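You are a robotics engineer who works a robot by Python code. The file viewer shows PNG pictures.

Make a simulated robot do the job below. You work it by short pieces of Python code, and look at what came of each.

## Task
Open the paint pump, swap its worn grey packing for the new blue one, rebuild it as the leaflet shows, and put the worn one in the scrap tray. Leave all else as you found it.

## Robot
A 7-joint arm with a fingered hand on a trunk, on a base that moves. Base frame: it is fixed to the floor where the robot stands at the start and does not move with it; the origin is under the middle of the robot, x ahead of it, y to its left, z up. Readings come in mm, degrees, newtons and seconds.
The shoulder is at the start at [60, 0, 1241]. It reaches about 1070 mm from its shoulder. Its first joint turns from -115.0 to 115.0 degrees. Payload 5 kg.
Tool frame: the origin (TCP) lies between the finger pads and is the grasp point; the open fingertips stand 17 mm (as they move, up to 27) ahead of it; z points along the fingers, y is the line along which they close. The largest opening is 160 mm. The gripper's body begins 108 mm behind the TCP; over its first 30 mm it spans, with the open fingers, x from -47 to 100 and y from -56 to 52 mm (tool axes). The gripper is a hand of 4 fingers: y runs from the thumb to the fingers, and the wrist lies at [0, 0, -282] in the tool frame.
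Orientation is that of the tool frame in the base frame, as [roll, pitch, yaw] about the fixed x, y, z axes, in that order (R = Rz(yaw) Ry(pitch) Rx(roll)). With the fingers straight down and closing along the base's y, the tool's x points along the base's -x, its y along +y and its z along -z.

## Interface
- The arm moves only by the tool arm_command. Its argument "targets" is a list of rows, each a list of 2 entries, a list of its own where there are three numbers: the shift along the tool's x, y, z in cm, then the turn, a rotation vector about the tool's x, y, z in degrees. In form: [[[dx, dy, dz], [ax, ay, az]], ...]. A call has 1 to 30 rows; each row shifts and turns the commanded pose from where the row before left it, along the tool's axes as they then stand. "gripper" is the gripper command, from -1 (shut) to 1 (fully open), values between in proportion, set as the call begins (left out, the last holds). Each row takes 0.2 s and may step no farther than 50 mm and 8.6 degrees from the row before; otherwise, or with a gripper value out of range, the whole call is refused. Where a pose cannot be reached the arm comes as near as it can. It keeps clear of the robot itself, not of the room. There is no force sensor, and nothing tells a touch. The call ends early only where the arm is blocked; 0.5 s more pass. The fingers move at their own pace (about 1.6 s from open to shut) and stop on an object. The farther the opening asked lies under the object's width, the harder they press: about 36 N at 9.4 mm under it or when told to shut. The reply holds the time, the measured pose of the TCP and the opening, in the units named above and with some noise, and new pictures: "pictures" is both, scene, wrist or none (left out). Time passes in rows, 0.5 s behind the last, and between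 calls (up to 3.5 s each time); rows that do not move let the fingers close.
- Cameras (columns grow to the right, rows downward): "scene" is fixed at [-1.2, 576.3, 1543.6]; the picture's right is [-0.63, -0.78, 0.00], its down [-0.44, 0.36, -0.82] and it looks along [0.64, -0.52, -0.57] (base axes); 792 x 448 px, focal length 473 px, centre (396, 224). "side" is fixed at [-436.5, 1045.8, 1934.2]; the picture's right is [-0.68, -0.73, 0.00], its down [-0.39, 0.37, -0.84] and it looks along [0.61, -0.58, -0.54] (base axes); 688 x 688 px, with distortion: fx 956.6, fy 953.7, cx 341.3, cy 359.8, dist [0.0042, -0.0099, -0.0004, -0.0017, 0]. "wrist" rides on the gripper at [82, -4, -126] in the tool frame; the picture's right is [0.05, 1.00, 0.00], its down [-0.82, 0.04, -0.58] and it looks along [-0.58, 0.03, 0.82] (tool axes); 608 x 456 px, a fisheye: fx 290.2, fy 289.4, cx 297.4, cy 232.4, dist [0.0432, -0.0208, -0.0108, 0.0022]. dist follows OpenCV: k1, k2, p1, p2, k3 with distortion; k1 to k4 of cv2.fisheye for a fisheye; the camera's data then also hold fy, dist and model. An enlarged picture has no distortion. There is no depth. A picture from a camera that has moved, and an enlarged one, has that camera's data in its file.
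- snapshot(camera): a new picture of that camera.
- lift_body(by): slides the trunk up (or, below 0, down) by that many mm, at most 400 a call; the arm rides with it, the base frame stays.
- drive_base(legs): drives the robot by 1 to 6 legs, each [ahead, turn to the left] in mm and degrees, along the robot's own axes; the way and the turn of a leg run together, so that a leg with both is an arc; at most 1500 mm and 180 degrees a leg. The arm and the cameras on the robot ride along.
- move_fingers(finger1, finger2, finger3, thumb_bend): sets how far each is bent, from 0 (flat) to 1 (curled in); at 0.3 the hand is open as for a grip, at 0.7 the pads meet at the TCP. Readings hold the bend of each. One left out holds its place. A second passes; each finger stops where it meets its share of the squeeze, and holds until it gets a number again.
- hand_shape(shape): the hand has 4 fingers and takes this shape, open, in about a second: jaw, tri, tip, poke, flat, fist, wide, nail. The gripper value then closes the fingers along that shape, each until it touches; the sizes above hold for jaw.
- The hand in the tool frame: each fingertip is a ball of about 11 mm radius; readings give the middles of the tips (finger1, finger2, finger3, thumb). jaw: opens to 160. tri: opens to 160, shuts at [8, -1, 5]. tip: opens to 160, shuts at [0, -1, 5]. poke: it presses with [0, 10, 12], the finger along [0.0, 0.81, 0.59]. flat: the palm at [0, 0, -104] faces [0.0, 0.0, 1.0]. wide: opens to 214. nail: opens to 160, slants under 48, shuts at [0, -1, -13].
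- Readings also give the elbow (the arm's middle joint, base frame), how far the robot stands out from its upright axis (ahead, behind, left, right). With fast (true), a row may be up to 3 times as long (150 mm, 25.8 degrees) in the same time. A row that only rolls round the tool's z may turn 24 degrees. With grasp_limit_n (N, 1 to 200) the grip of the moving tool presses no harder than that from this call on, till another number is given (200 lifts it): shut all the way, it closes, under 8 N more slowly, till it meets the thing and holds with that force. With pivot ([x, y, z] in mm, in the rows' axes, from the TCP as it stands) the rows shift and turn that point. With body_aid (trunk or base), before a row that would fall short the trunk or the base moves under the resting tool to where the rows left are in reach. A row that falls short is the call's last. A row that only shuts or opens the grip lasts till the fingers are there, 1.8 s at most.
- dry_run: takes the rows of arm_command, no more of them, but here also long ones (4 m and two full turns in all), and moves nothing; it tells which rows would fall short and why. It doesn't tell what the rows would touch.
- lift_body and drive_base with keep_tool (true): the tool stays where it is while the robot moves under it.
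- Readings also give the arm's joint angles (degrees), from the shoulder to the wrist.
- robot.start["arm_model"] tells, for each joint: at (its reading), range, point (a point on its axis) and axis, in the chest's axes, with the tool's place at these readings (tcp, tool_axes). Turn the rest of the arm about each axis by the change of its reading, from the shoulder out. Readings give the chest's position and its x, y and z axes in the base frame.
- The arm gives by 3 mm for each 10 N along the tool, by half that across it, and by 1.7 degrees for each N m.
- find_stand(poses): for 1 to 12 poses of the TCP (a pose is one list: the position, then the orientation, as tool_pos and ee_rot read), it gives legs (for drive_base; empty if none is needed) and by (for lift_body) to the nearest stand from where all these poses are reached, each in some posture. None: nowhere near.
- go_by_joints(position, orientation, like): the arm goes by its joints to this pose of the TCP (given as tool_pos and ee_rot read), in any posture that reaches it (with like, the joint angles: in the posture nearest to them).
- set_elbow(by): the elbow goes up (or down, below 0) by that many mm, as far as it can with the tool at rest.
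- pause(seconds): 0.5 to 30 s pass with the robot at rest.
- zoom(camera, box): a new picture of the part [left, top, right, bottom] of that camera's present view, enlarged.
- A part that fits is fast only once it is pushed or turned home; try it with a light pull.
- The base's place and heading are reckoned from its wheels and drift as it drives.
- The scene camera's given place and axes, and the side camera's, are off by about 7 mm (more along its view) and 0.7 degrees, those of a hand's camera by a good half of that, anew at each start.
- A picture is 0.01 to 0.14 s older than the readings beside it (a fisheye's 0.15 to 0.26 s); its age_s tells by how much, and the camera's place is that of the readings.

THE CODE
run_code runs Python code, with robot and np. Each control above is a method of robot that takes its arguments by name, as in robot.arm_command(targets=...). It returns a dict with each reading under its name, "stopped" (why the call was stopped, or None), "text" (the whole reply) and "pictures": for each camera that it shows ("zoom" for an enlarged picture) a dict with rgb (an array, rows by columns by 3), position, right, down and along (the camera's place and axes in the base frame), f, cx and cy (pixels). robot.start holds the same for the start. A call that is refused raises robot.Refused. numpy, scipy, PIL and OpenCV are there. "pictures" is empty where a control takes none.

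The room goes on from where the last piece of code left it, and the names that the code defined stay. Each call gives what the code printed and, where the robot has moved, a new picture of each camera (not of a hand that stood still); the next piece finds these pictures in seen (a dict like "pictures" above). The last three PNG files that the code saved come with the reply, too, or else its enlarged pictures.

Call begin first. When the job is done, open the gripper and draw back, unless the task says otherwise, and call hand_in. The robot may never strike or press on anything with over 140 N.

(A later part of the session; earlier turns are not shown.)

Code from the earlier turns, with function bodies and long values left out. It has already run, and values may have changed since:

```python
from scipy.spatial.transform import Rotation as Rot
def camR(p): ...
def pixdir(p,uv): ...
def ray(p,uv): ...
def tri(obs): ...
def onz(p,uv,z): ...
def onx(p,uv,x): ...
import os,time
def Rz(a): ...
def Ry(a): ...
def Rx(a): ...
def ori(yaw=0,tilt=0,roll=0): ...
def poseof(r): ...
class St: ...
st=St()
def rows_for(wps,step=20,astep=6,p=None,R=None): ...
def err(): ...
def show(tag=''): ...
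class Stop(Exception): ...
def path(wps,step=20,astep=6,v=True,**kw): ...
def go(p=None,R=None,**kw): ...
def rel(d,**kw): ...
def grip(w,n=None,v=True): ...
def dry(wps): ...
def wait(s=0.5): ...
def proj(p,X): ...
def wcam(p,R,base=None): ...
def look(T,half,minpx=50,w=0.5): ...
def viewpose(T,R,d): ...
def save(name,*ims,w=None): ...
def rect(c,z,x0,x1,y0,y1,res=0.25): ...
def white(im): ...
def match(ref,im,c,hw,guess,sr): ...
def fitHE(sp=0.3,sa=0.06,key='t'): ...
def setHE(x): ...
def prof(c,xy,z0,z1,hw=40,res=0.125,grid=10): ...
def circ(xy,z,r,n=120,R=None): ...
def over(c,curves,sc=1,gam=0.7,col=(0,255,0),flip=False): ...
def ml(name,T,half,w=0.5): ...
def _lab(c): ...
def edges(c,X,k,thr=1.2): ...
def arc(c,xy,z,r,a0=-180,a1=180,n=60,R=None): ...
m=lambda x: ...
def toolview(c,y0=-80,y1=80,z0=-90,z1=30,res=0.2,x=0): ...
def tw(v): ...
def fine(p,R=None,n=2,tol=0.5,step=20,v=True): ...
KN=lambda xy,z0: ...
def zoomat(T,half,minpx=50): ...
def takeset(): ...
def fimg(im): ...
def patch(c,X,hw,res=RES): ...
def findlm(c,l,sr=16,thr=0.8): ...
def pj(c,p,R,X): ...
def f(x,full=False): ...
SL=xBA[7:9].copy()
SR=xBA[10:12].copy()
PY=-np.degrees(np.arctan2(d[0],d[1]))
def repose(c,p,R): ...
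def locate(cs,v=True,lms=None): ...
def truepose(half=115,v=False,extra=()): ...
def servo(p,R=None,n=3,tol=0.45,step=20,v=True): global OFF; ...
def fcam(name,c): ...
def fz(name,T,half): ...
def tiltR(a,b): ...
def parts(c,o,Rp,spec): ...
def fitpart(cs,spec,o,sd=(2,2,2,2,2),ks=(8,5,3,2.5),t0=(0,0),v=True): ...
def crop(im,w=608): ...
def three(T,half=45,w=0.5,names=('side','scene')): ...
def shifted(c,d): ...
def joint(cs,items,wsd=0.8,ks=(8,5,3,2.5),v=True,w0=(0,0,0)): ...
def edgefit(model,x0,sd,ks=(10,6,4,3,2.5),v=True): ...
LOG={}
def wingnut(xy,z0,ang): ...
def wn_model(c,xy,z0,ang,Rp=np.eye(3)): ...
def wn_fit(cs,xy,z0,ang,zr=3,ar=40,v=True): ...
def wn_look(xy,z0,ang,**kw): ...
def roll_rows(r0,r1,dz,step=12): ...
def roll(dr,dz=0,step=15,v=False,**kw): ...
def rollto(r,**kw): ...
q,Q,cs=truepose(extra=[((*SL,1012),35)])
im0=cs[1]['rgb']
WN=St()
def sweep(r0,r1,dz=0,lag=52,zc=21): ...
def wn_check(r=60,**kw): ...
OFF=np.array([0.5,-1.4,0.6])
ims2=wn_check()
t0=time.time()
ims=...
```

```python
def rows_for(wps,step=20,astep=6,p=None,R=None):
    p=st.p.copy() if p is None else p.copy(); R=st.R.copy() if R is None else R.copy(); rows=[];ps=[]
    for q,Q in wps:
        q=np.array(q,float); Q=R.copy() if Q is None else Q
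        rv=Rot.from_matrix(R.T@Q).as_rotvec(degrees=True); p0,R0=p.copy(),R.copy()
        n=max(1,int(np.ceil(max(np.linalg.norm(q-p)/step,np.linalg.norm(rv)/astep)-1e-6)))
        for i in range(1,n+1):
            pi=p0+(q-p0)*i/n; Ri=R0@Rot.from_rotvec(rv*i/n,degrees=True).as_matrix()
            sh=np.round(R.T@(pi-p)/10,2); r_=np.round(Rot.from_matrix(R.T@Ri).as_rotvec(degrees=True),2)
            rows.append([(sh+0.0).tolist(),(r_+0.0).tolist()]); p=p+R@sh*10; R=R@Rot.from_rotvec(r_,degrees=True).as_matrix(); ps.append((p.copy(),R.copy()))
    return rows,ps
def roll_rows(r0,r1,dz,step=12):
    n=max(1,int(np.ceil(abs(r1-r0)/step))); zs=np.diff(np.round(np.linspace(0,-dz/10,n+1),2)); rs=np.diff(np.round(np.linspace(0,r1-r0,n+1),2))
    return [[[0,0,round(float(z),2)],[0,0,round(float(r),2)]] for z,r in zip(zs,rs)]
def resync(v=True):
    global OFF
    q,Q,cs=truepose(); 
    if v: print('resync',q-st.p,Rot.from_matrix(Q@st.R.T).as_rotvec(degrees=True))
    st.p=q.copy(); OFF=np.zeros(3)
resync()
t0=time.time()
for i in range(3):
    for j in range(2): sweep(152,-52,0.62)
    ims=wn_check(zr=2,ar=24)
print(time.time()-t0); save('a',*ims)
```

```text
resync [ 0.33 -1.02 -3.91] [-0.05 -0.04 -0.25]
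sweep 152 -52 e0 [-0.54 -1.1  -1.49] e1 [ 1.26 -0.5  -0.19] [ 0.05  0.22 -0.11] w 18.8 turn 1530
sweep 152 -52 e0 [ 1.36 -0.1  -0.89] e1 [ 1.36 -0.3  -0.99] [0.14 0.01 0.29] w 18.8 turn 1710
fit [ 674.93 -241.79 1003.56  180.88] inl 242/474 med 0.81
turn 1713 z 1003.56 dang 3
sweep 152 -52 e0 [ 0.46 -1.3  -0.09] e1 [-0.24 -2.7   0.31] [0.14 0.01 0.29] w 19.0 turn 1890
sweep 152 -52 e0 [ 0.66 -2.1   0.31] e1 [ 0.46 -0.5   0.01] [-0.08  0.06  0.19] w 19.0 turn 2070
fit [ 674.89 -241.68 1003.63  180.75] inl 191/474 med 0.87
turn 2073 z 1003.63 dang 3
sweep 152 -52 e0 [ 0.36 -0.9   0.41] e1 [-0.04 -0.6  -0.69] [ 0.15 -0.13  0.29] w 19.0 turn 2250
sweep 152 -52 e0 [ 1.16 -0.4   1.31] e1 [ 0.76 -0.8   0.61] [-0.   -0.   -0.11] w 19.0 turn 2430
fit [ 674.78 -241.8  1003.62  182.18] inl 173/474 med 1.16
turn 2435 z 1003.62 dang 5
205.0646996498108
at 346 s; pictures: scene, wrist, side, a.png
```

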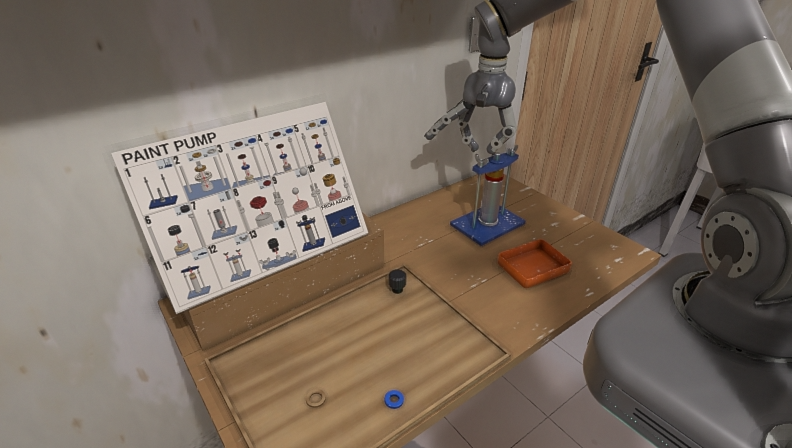

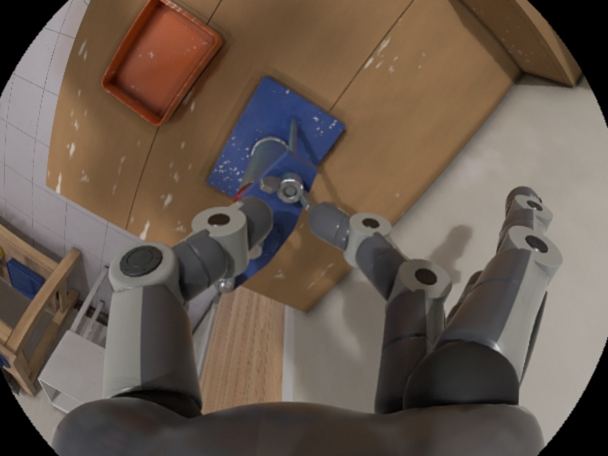

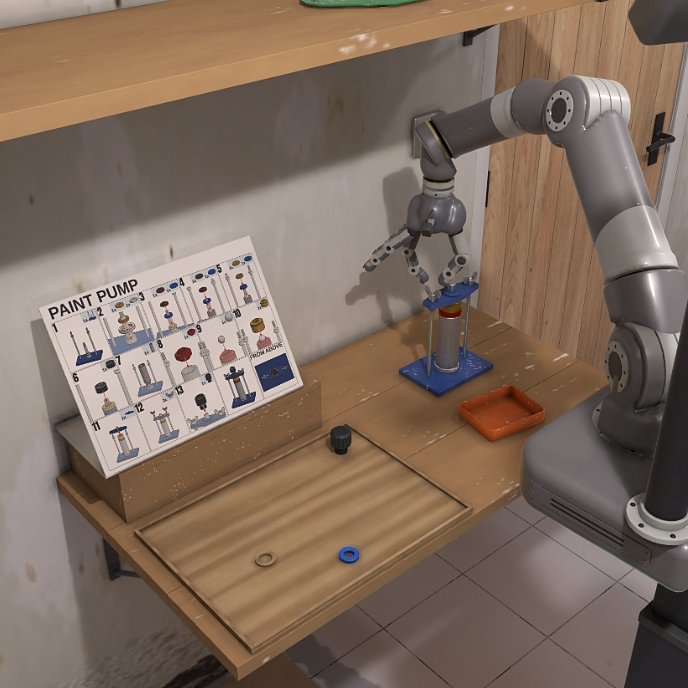

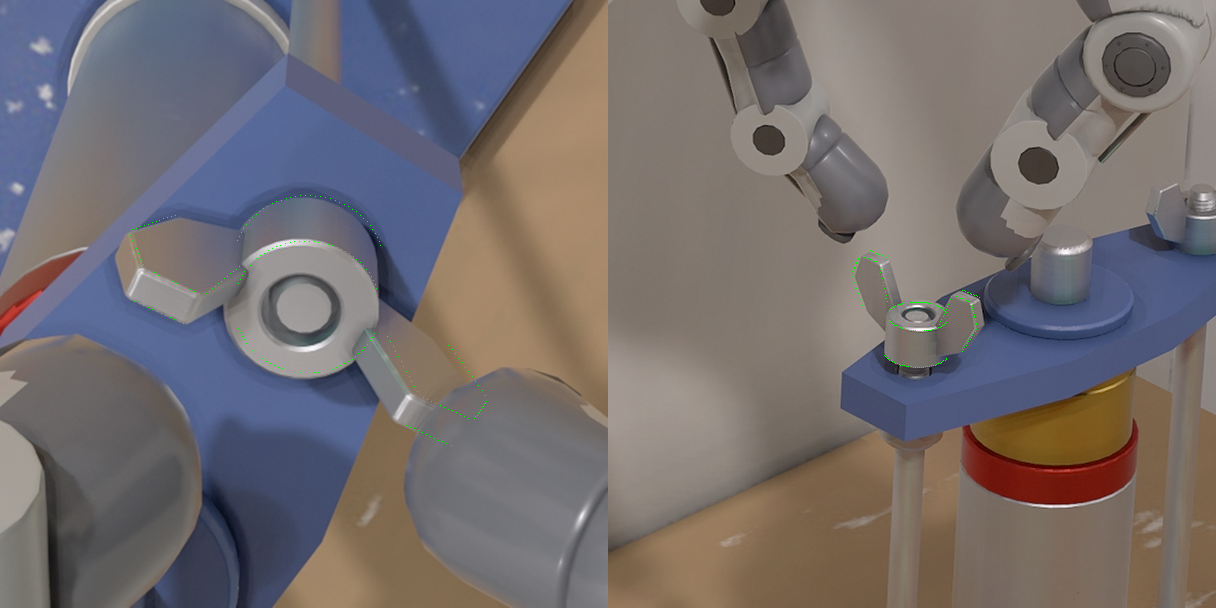

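```python
OFF=np.array([0.5,-0.8,0.2])
grip(55)
r_=90+PY-WN.ang; r_=(r_+45)%180-45; print(r_)
rollto(r_)
q,Q,cs=servo((*SL,WN.z+20.3),None,step=8)
grip(30,8); wait(0.7); print(st.r['width'],st.r['fingertips'])
cs=three((*SL,1018),45); ims=[cs[0]['rgb']]
for i in range(3):
    rel((0,0,2),step=2)
cs=three((*SL,1018),45)
save('a',ims[0],cs[0],crop(cs[1]['rgb']))
```

```text
grip 55 -> 54.8 [[0.3, 37.9, 6.1], [-0.2, -39.5, 3.9]] [-0.24 -0.7  -0.39]
85.23486404411705
servo err [0.08 0.55 0.07] OFF [0.07 0.42 0.81] it 3
grip 30 -> 38.4 [[-0.4, 27.9, 6.1], [0.8, -32.9, 3.9]] [ 0.67 -0.6   0.21]
38.5 [[29.7, 99.3, 1.3], [-0.4, 27.9, 6.1], [-30.2, 97.8, 3.5], [0.8, -32.9, 3.9]]
 pos [ 675.5 -240.9 1024.5] e [ 0.77  0.4  -0.69] a [ 0.   -0.   -0.08] w 37.9 q [30, 47, 13, 76, -30, 69, -36] elb [332, -145, 1477] 
 pos [ 673.9 -241.9 1027.6] e [-0.83 -0.6   0.41] a [ 0.   -0.1   0.02] w 37.9 q [30, 47, 13, 76, -30, 69, -36] elb [332, -145, 1480] 
 pos [ 675.5 -242.2 1028.5] e [ 0.77 -0.9  -0.69] a [ 0.   -0.1   0.02] w 37.9 q [30, 46, 13, 76, -30, 70, -36] elb [331, -143, 1479]
at 357 s; pictures: scene, wrist, side, a.png
```

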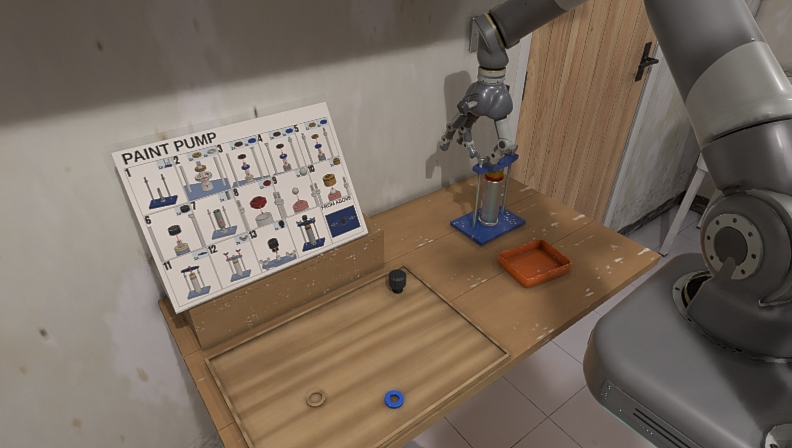

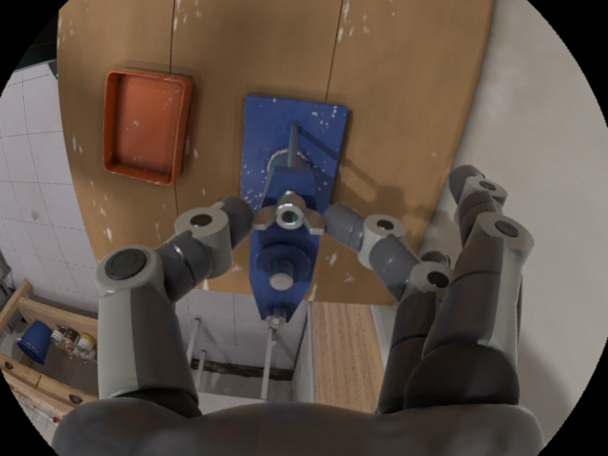

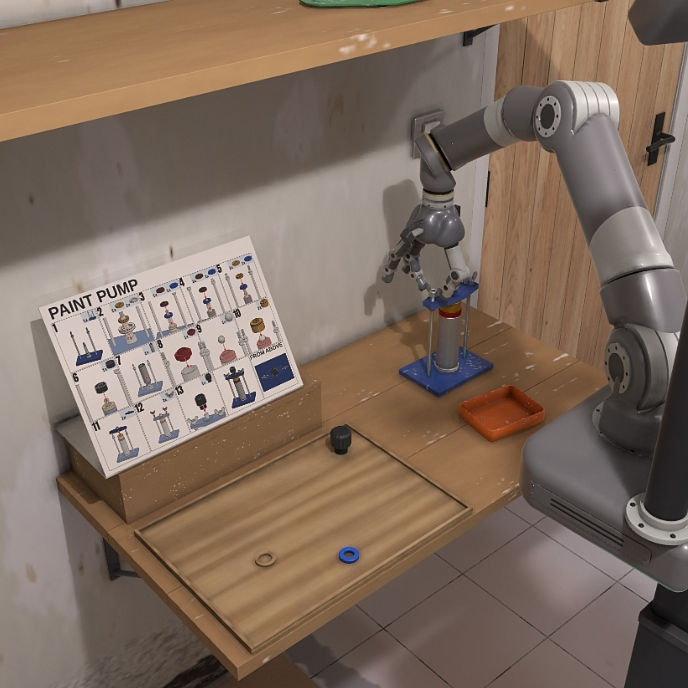

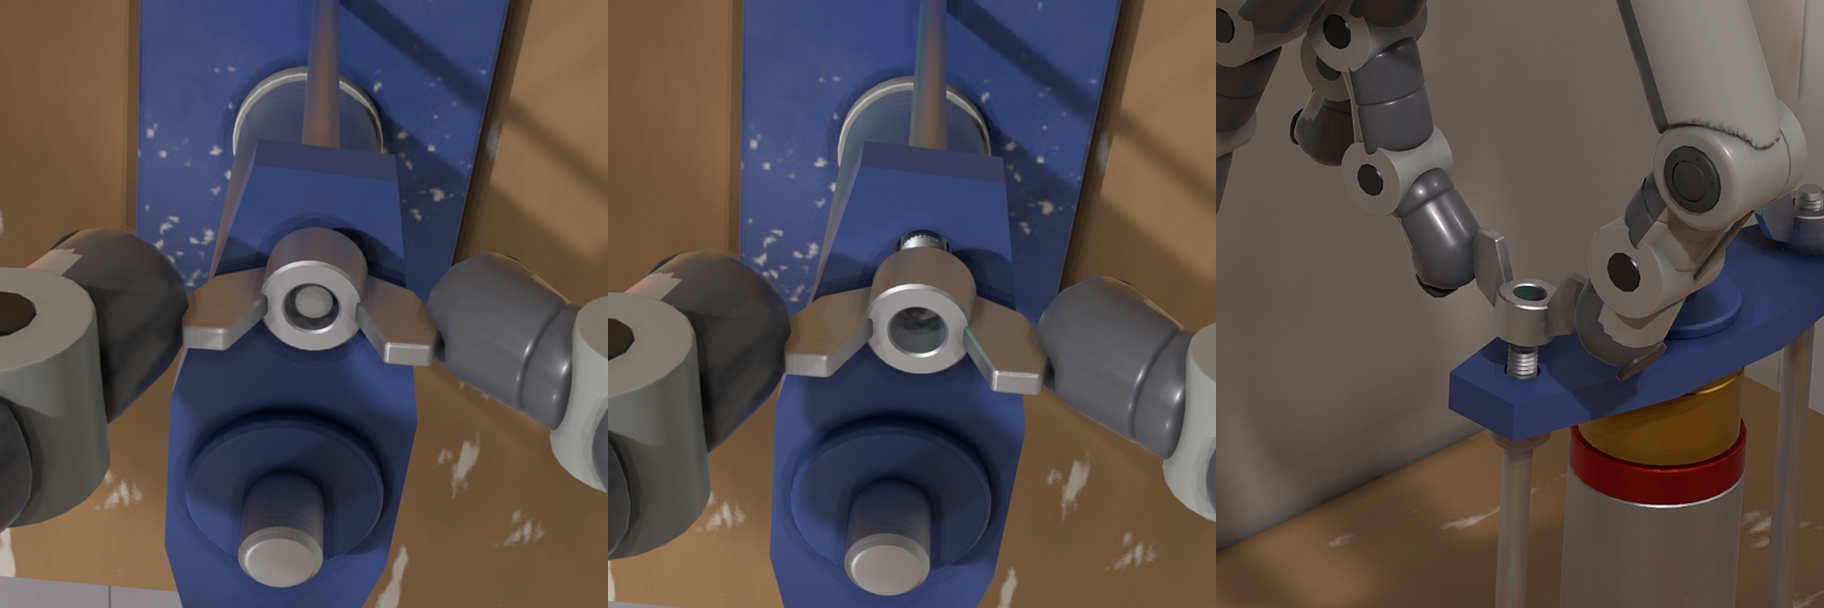

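```python
rel((0,0,10),step=3,v=False); rel((0,0,15),step=8,v=False)
q,Q,cs=truepose(extra=[(tw((0,0,10)),32)]); cs=[cs[1],fz('side',tw((0,0,10)),40)]
o=q+Q@[0,0,20]
x,ims=wn_fit(cs,o[:2],o[2],WN.ang,zr=3,ar=8); print('in tool',Q.T@(x[:3]-q)); hz=(Q.T@(x[:3]-q))[2]
ZM=807.0
path([((600,-120,1060),ori(PY,0,45)),((600,100,980),ori(PY,0,0)),((615,160,920),ori(PY,0,0)),((615,160,ZM+hz+8),None)],step=25,astep=7); st.roll=0
c2=three(tw((0,0,10)),45)
save('a',*ims); save('b',*[crop(c['rgb']) for c in c2])
```

```text
fit [ 674.29 -241.54 1035.79   -2.55] inl 170/474 med 1.15
in tool [-0.24 -0.04 18.48]
 pos [616.9 159.4 833.8] e [ 1.88 -0.58  0.31] a [ 0.19 -0.31 -0.01] w 37.5 q [3, 58, 25, 94, -48, 42, -56] elb [409, 0, 1414]
at 365 s; pictures: scene, wrist, side, a.png, b.png
```

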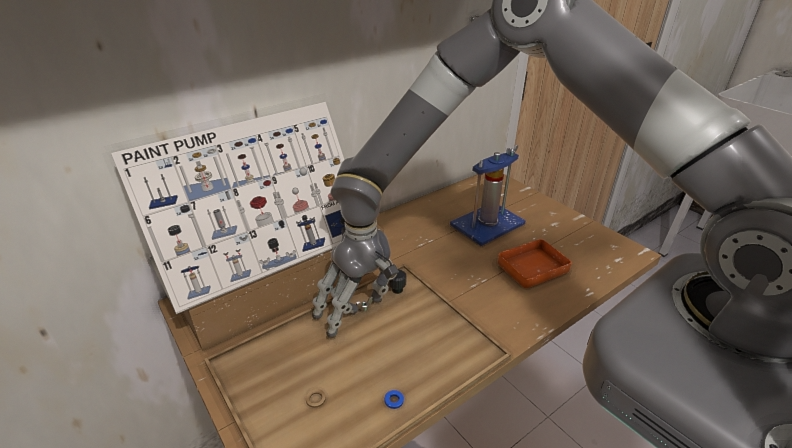

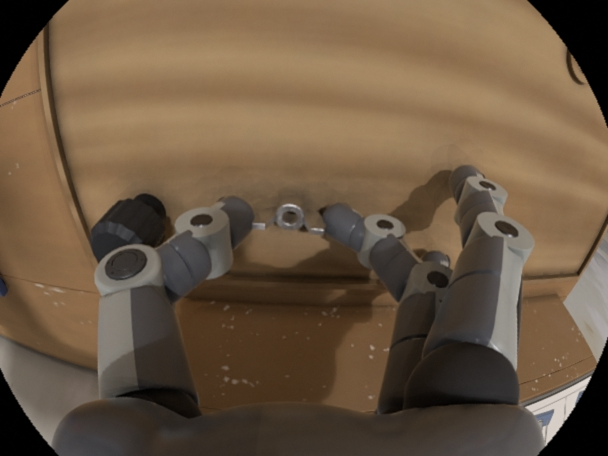

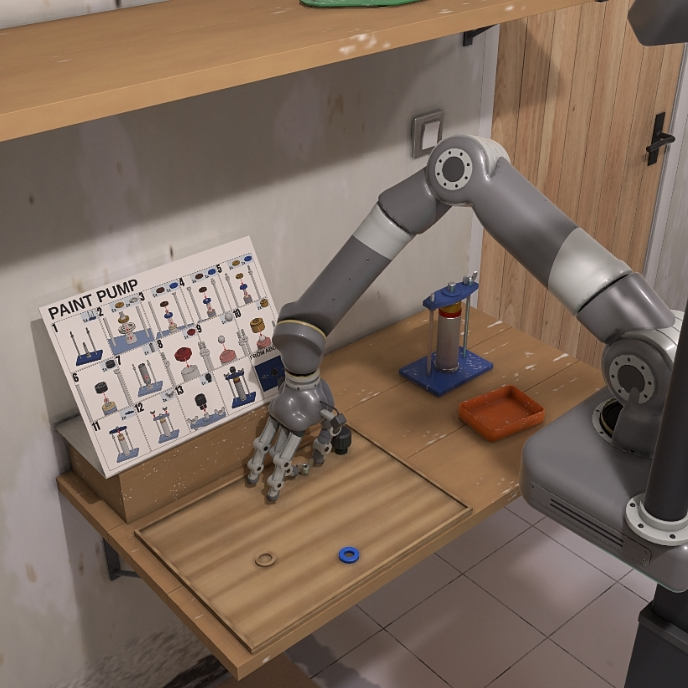

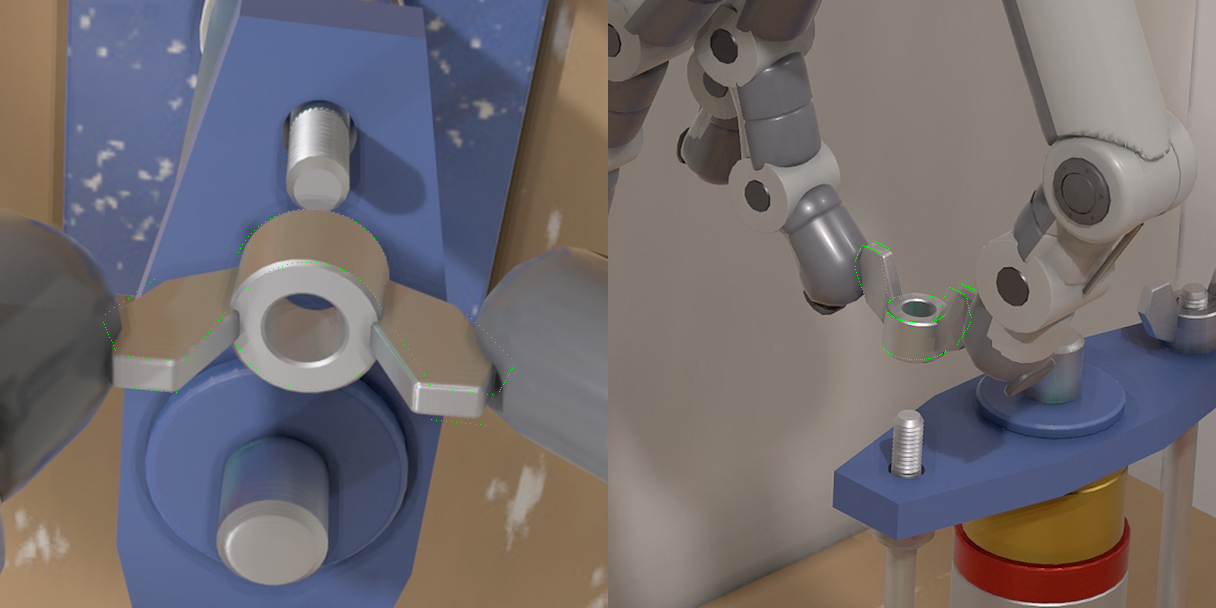

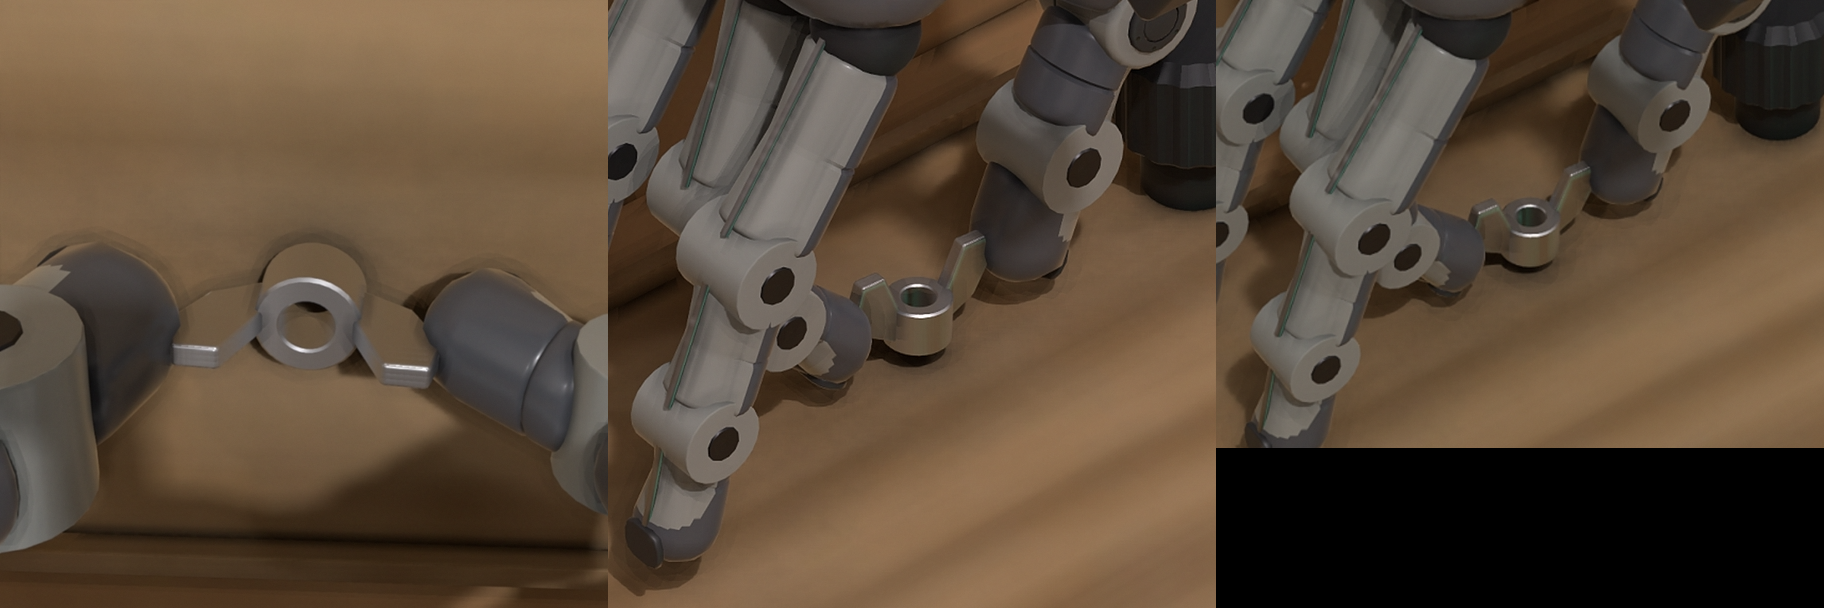

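```python
for z in (828,826,824.5):
    go((st.p[0],st.p[1],z),step=3)
c2=three(tw((0,0,10)),45)
LOG['wnL']=(st.p.copy(),st.R.copy())
grip(54); wait(0.3)
rel((0,0,40),step=10,v=False)
c3=three((615,160,818),45)
save('a',*[crop(c['rgb']) for c in c2]); 
x,ims=wn_fit(c3[:2],(616.5,159.5),807,90+PY,zr=1,ar=12); save('b',*ims); LOG['wnLx']=x
```

```text
pos [616.2 159.2 828. ] e [ 1.18 -0.78  0.01] a [ 0.19 -0.31 -0.01] w 37.5 q [2, 59, 25, 94, -48, 42, -55] elb [414, 1, 1410] 
 pos [615.5 159.6 826.8] e [ 0.48 -0.38  0.81] a [ 0.19 -0.31 -0.01] w 35.5 q [2, 59, 25, 94, -48, 41, -55] elb [411, 0, 1411] 
 pos [615.6 159.7 826.4] e [ 0.58 -0.28  1.91] a [ 0.09 -0.3  -0.01] w 35.5 q [2, 59, 25, 94, -48, 41, -55] elb [411, 0, 1411] 
grip 54 -> 51.9 [[0.0, 33.8, 6.3], [0.3, -39.9, 4.0]] [ 0.58 -0.78  1.81]
Traceback (most recent call last):
  File "code43", line 6, in <module>
    grip(54); wait(0.3)
              ~~~~^^^^^
  File "code8", line 49, in wait
    st.r=robot.pause(seconds=s); return st.r
         ~~~~~~~~~~~^^^^^^^^^^^
Refused: 0.3 is not a number from 0.5 to 30
at 369 s; pictures: scene, wrist, side, 547_zoom.png, 548_zoom.png, 549_zoom.png
```

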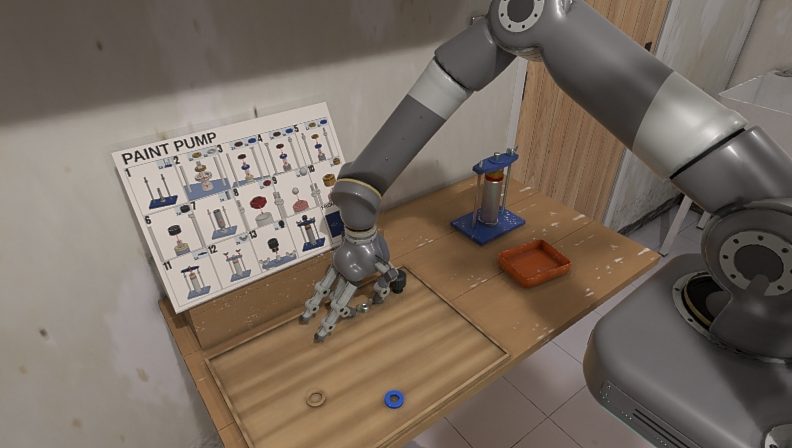

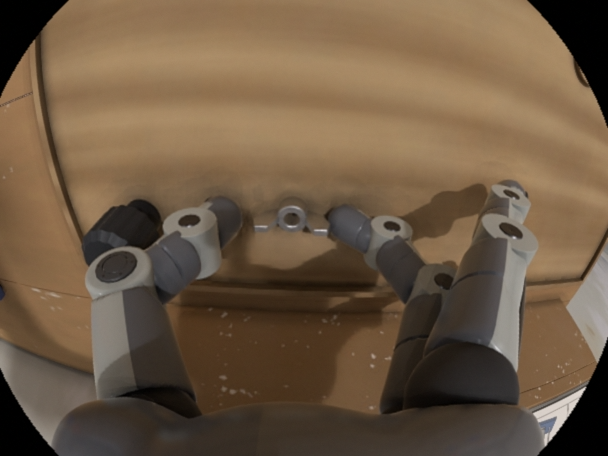

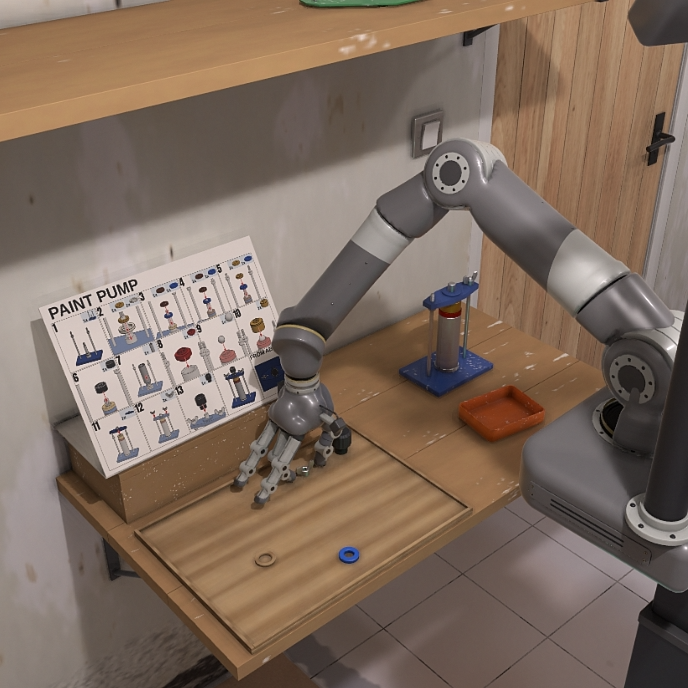

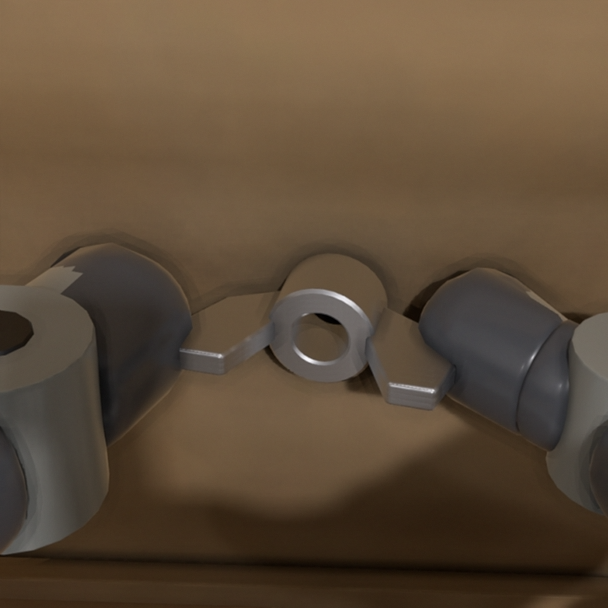

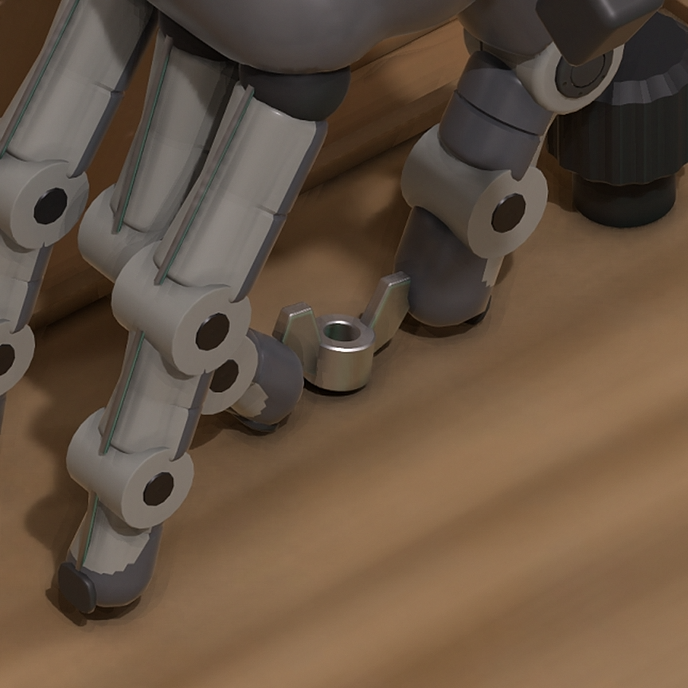

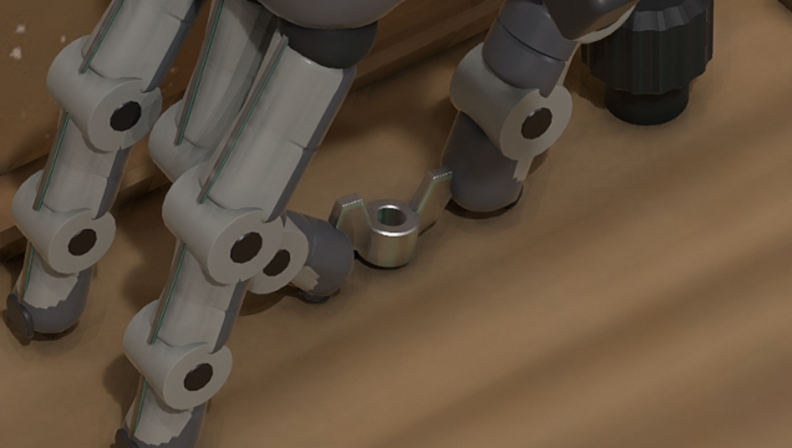

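```python
rel((0,0,40),step=10,v=False)
c3=three((615,160,818),45)
x,ims=wn_fit(c3[:2],(616.5,159.5),807,90+PY,zr=1,ar=12); LOG['wnLx']=x
grip(18)
path([((600,100,1000),None),((600,-120,1075),ori(PY,0,45)),((*SR,1070),ori(PY,0,80))],step=30,astep=8); st.roll=80
OFF=np.array([0.4,-0.3,0.3])
WN.xy=SR; WN.z=998.6; WN.ang=90+PY; WN.turn=0
q,Q,cs=servo((*SR,1047),None,n=1); i0=wn_check(80,zr=1,ar=12)
sweep(80,-52,0.3); i1=wn_check(80,zr=1.5,ar=60)
save('a',*i0,ims[0]); save('b',*i1)
```

```text
fit [616.47 159.22 807.51  94.41] inl 123/474 med 1.36
grip 18 -> 18.1 [[0.5, 15.3, 4.9], [0.3, -19.8, 3.0]] [ 1.38 -2.48  0.41]
 pos [ 668.9 -350.4 1070.2] e [-0.89  0.87  0.21] a [ 0.09  0.11 -0.11] w 18.0 q [36, 51, 13, 61, -34, 82, -56] elb [325, -186, 1454] 
servo err [-0.68 -0.53 -0.69] OFF [0.12 0.02 0.02] it 1
fit [ 669.65 -350.97  998.92   90.09] inl 203/474 med 0.82
turn 3 z 998.92 dang 3
sweep 80 -52 e0 [ 0.2  -1.   -0.79] e1 [ 0.7   0.3  -0.09] [-0.14 -0.01 -0.01] w 17.9 turn 90
fit [ 669.97 -351.71  999.09  177.2 ] inl 214/474 med 0.89
turn 90 z 999.09 dang -0
at 389 s; pictures: scene, wrist, side, a.png, b.png
```

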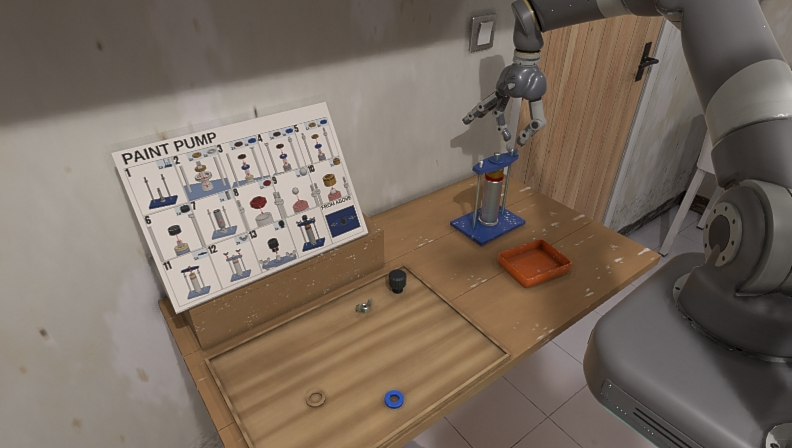

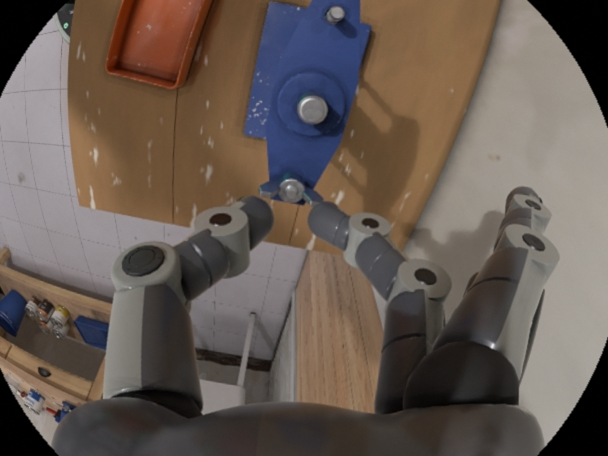

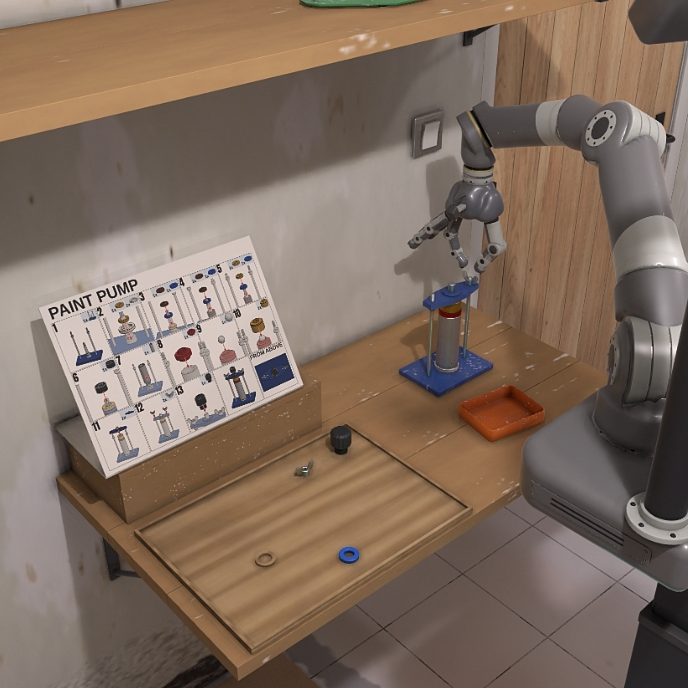

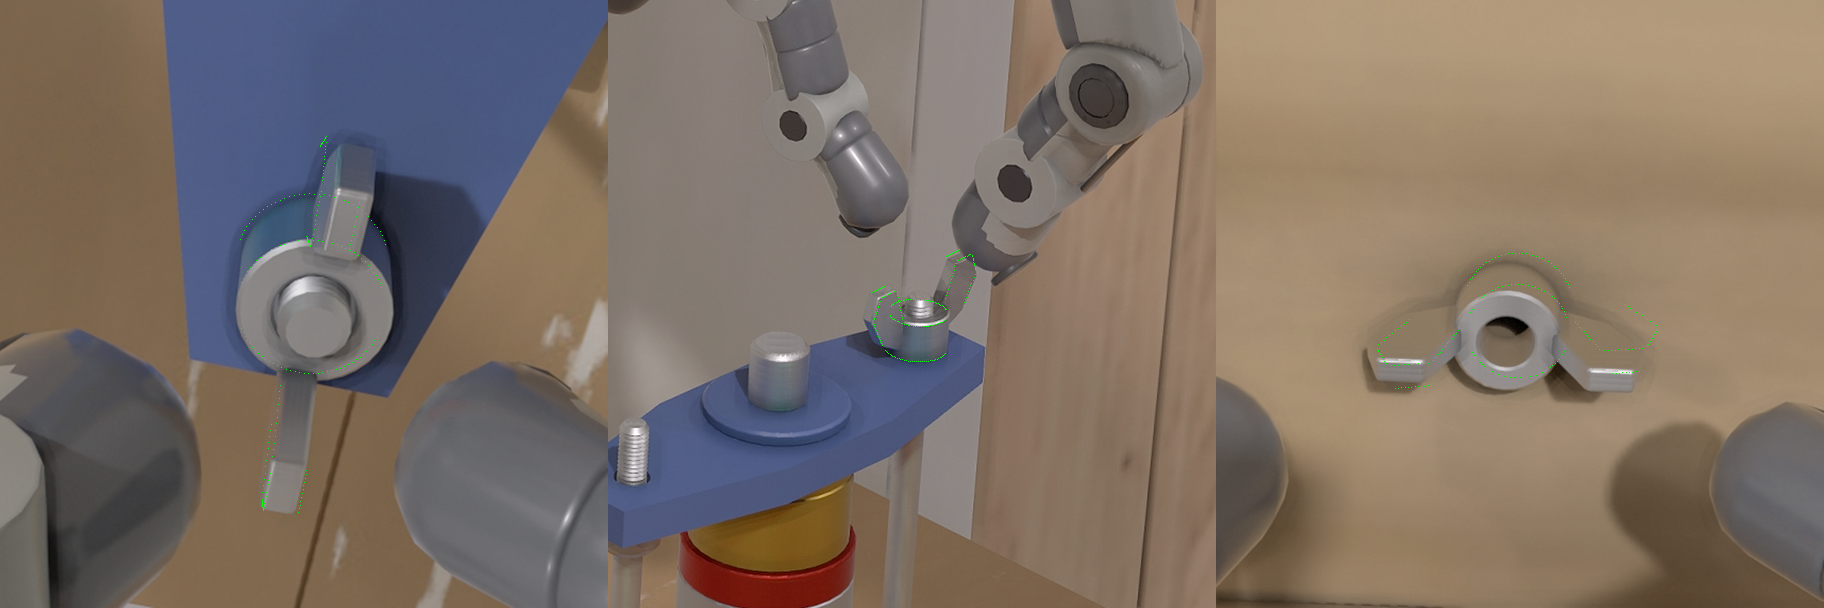

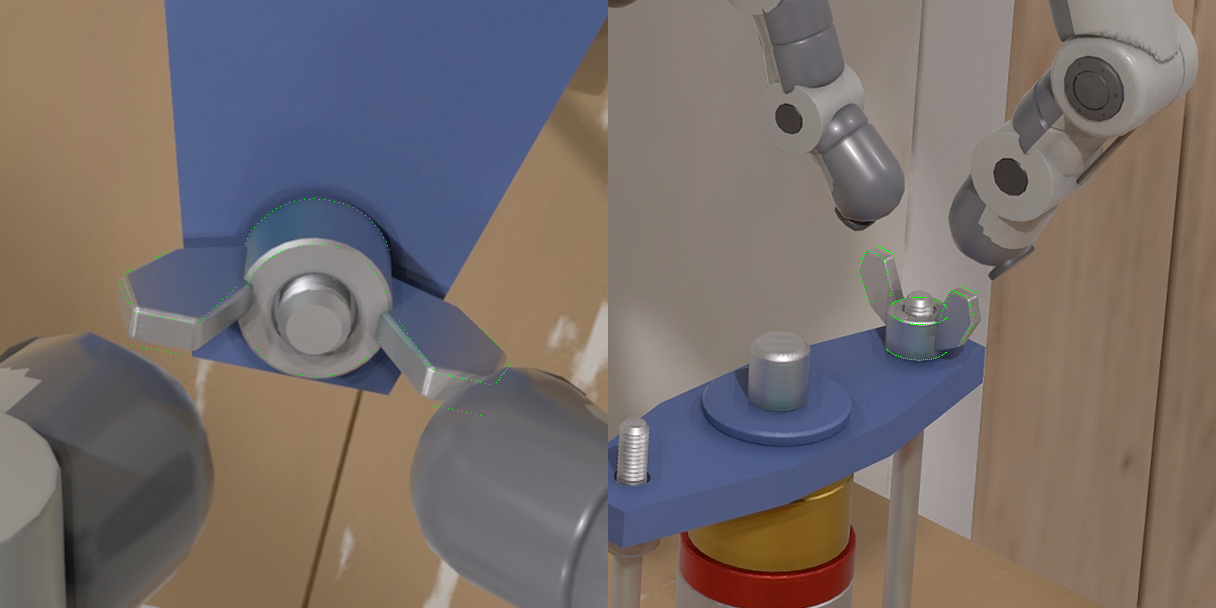

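```python
for j in range(4): sweep(152,-52,0.62)
ims=wn_check(80,zr=2,ar=24)
for j in range(3): sweep(152,-52,0.62)
sweep(152,-52,0.3); ims=wn_check(80,zr=2,ar=24)
sweep(152,-52,0.0); ims=wn_check(80,zr=2,ar=24)
save('a',*ims)
```

```text
sweep 152 -52 e0 [-1.27 -0.57 -0.09] e1 [-0.57 -0.17  0.21] [ 0.15 -0.13  0.19] w 17.7 turn 270
sweep 152 -52 e0 [-0.57 -1.07  1.81] e1 [ 1.53 -0.97 -0.59] [ 0.15 -0.13 -0.11] w 19.1 turn 450
sweep 152 -52 e0 [ 1.53 -0.37 -0.29] e1 [ 0.63 -0.87 -0.09] [ 0.07  0.08 -0.01] w 17.9 turn 630
sweep 152 -52 e0 [ 0.13  1.83 -1.39] e1 [-0.57 -0.77  0.11] [-0.   -0.    0.09] w 17.3 turn 810
fit [ 669.91 -351.38 1002.27  176.77] inl 182/474 med 1.14
turn 809 z 1002.27 dang -1
sweep 152 -52 e0 [ 0.23 -1.37 -0.09] e1 [ 0.73 -0.77 -0.89] [-0.01  0.14 -0.01] w 18.2 turn 990
sweep 152 -52 e0 [-0.87 -0.07  0.01] e1 [ 0.63 -0.37 -0.89] [-0.05 -0.22 -0.01] w 17.4 turn 1170
sweep 152 -52 e0 [-0.37 -1.17 -0.49] e1 [ 1.13 -1.07  0.71] [ 0.    0.   -0.11] w 17.0 turn 1350
sweep 152 -52 e0 [-0.07  0.63  0.31] e1 [-0.17 -0.37 -0.29] [ 0.01 -0.14  0.29] w 16.5 turn 1530
fit [ 669.66 -351.25 1003.85  180.41] inl 200/474 med 0.89
turn 1533 z 1003.85 dang 3
sweep 152 -52 e0 [ 0.03 -1.07 -0.29] e1 [ 0.43 -1.17 -0.19] [0.13 0.15 0.19] w 16.5 turn 1710
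fit [ 669.76 -351.55 1004.4   181.88] inl 186/474 med 1.09
turn 1714 z 1004.40 dang 4
at 470 s; pictures: scene, wrist, side, a.png
```

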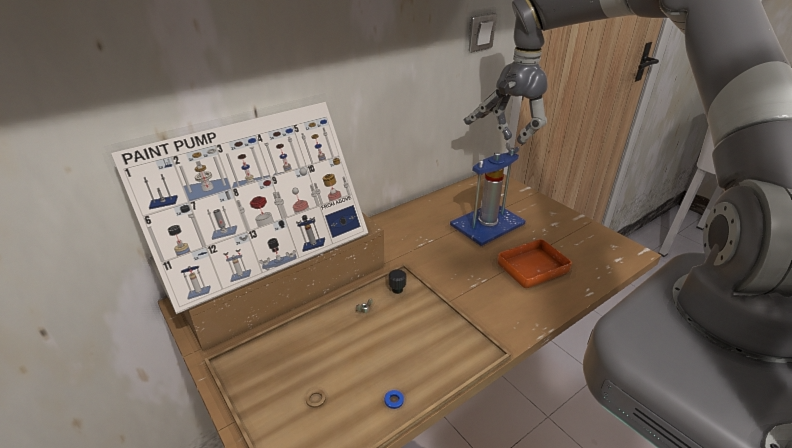

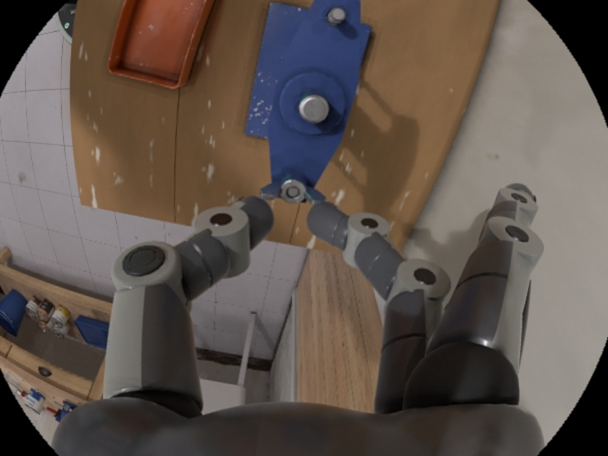

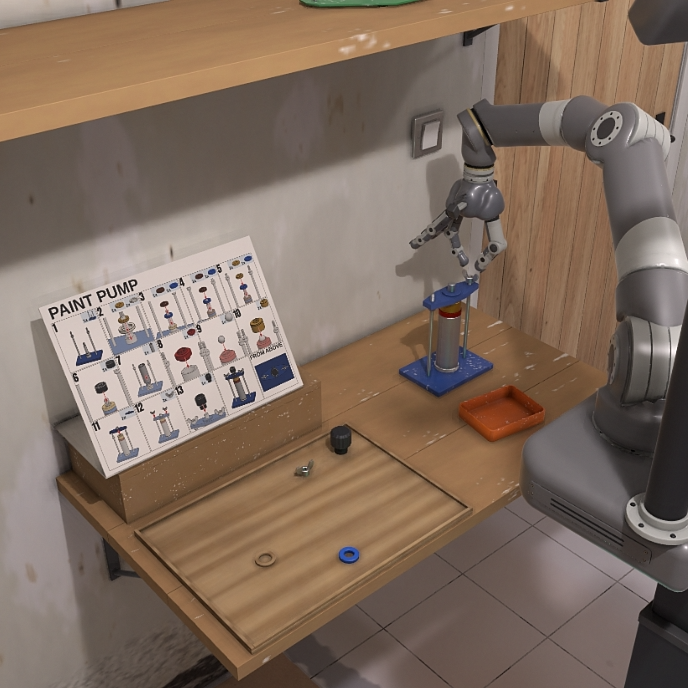

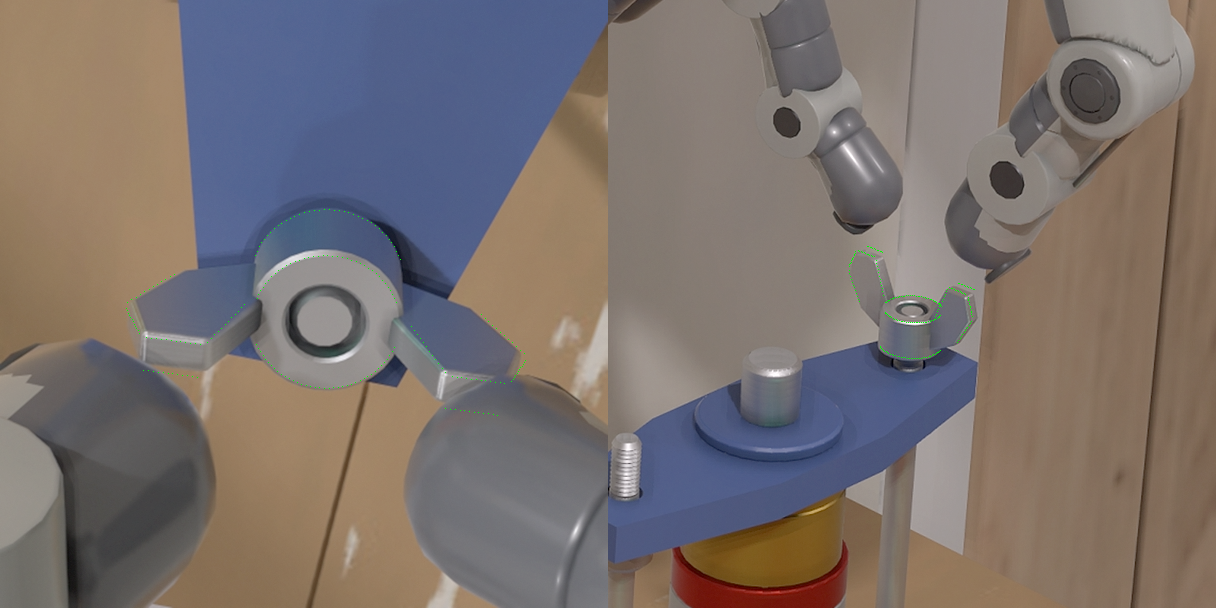

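```python
WN.z=1003.8
grip(55)
r_=90+PY-WN.ang+1; r_=(r_+45)%180-45; print(r_)
rollto(r_)
q,Q,cs=servo((*SR,WN.z+22.3),None,step=8); print(q)
grip(30,7); wait(0.5); print(st.r['width'],st.r['fingertips'])
for i in range(2): rel((0,0,3),step=2)
rel((0,0,10),step=3,v=False); rel((0,0,15),step=8,v=False)
q,Q,cs=truepose(extra=[(tw((0,0,10)),32)]); cs=[cs[1],fz('side',tw((0,0,10)),40)]
o=q+Q@[0,0,22]
x,ims=wn_fit(cs,o[:2],o[2],WN.ang,zr=3,ar=8); print('in tool',Q.T@(x[:3]-q),st.r['width']); hz=(Q.T@(x[:3]-q))[2]
save('a',*ims)
```

```text
grip 55 -> 54.2 [[0.4, 37.6, 6.0], [0.5, -40.1, 5.3]] [ 0.73 -1.67 -0.19]
86.53262725269349
servo err [-0.07 -0.09 -0.16] OFF [ 0.42 -0.48 -0.04] it 1
[ 669.69 -351.31 1025.94]
grip 30 -> 37.7 [[-0.5, 29.1, 6.2], [0.3, -30.2, 3.9]] [ 1.13 -1.56  0.31]
37.5 [[30.1, 102.9, 0.8], [-0.5, 29.1, 6.2], [-29.9, 99.1, 4.0], [0.3, -30.2, 3.9]]
 pos [ 668.5 -350.9 1029.8] e [-0.77 -0.06  0.81] a [0.1  0.1  0.22] w 37.1 q [50, 59, 42, 63, -61, 83, -37] elb [302, -255, 1417] 
 pos [ 669.  -352.  1031.6] e [-0.27 -1.16 -0.39] a [0.1  0.2  0.22] w 37.1 q [50, 59, 42, 63, -61, 84, -37] elb [299, -250, 1414] 
fit [ 668.93 -351.4  1035.41   -3.11] inl 215/474 med 0.74
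in tool [-0.17  0.12 22.13] 37.1
at 480 s; pictures: scene, wrist, side, a.png
```

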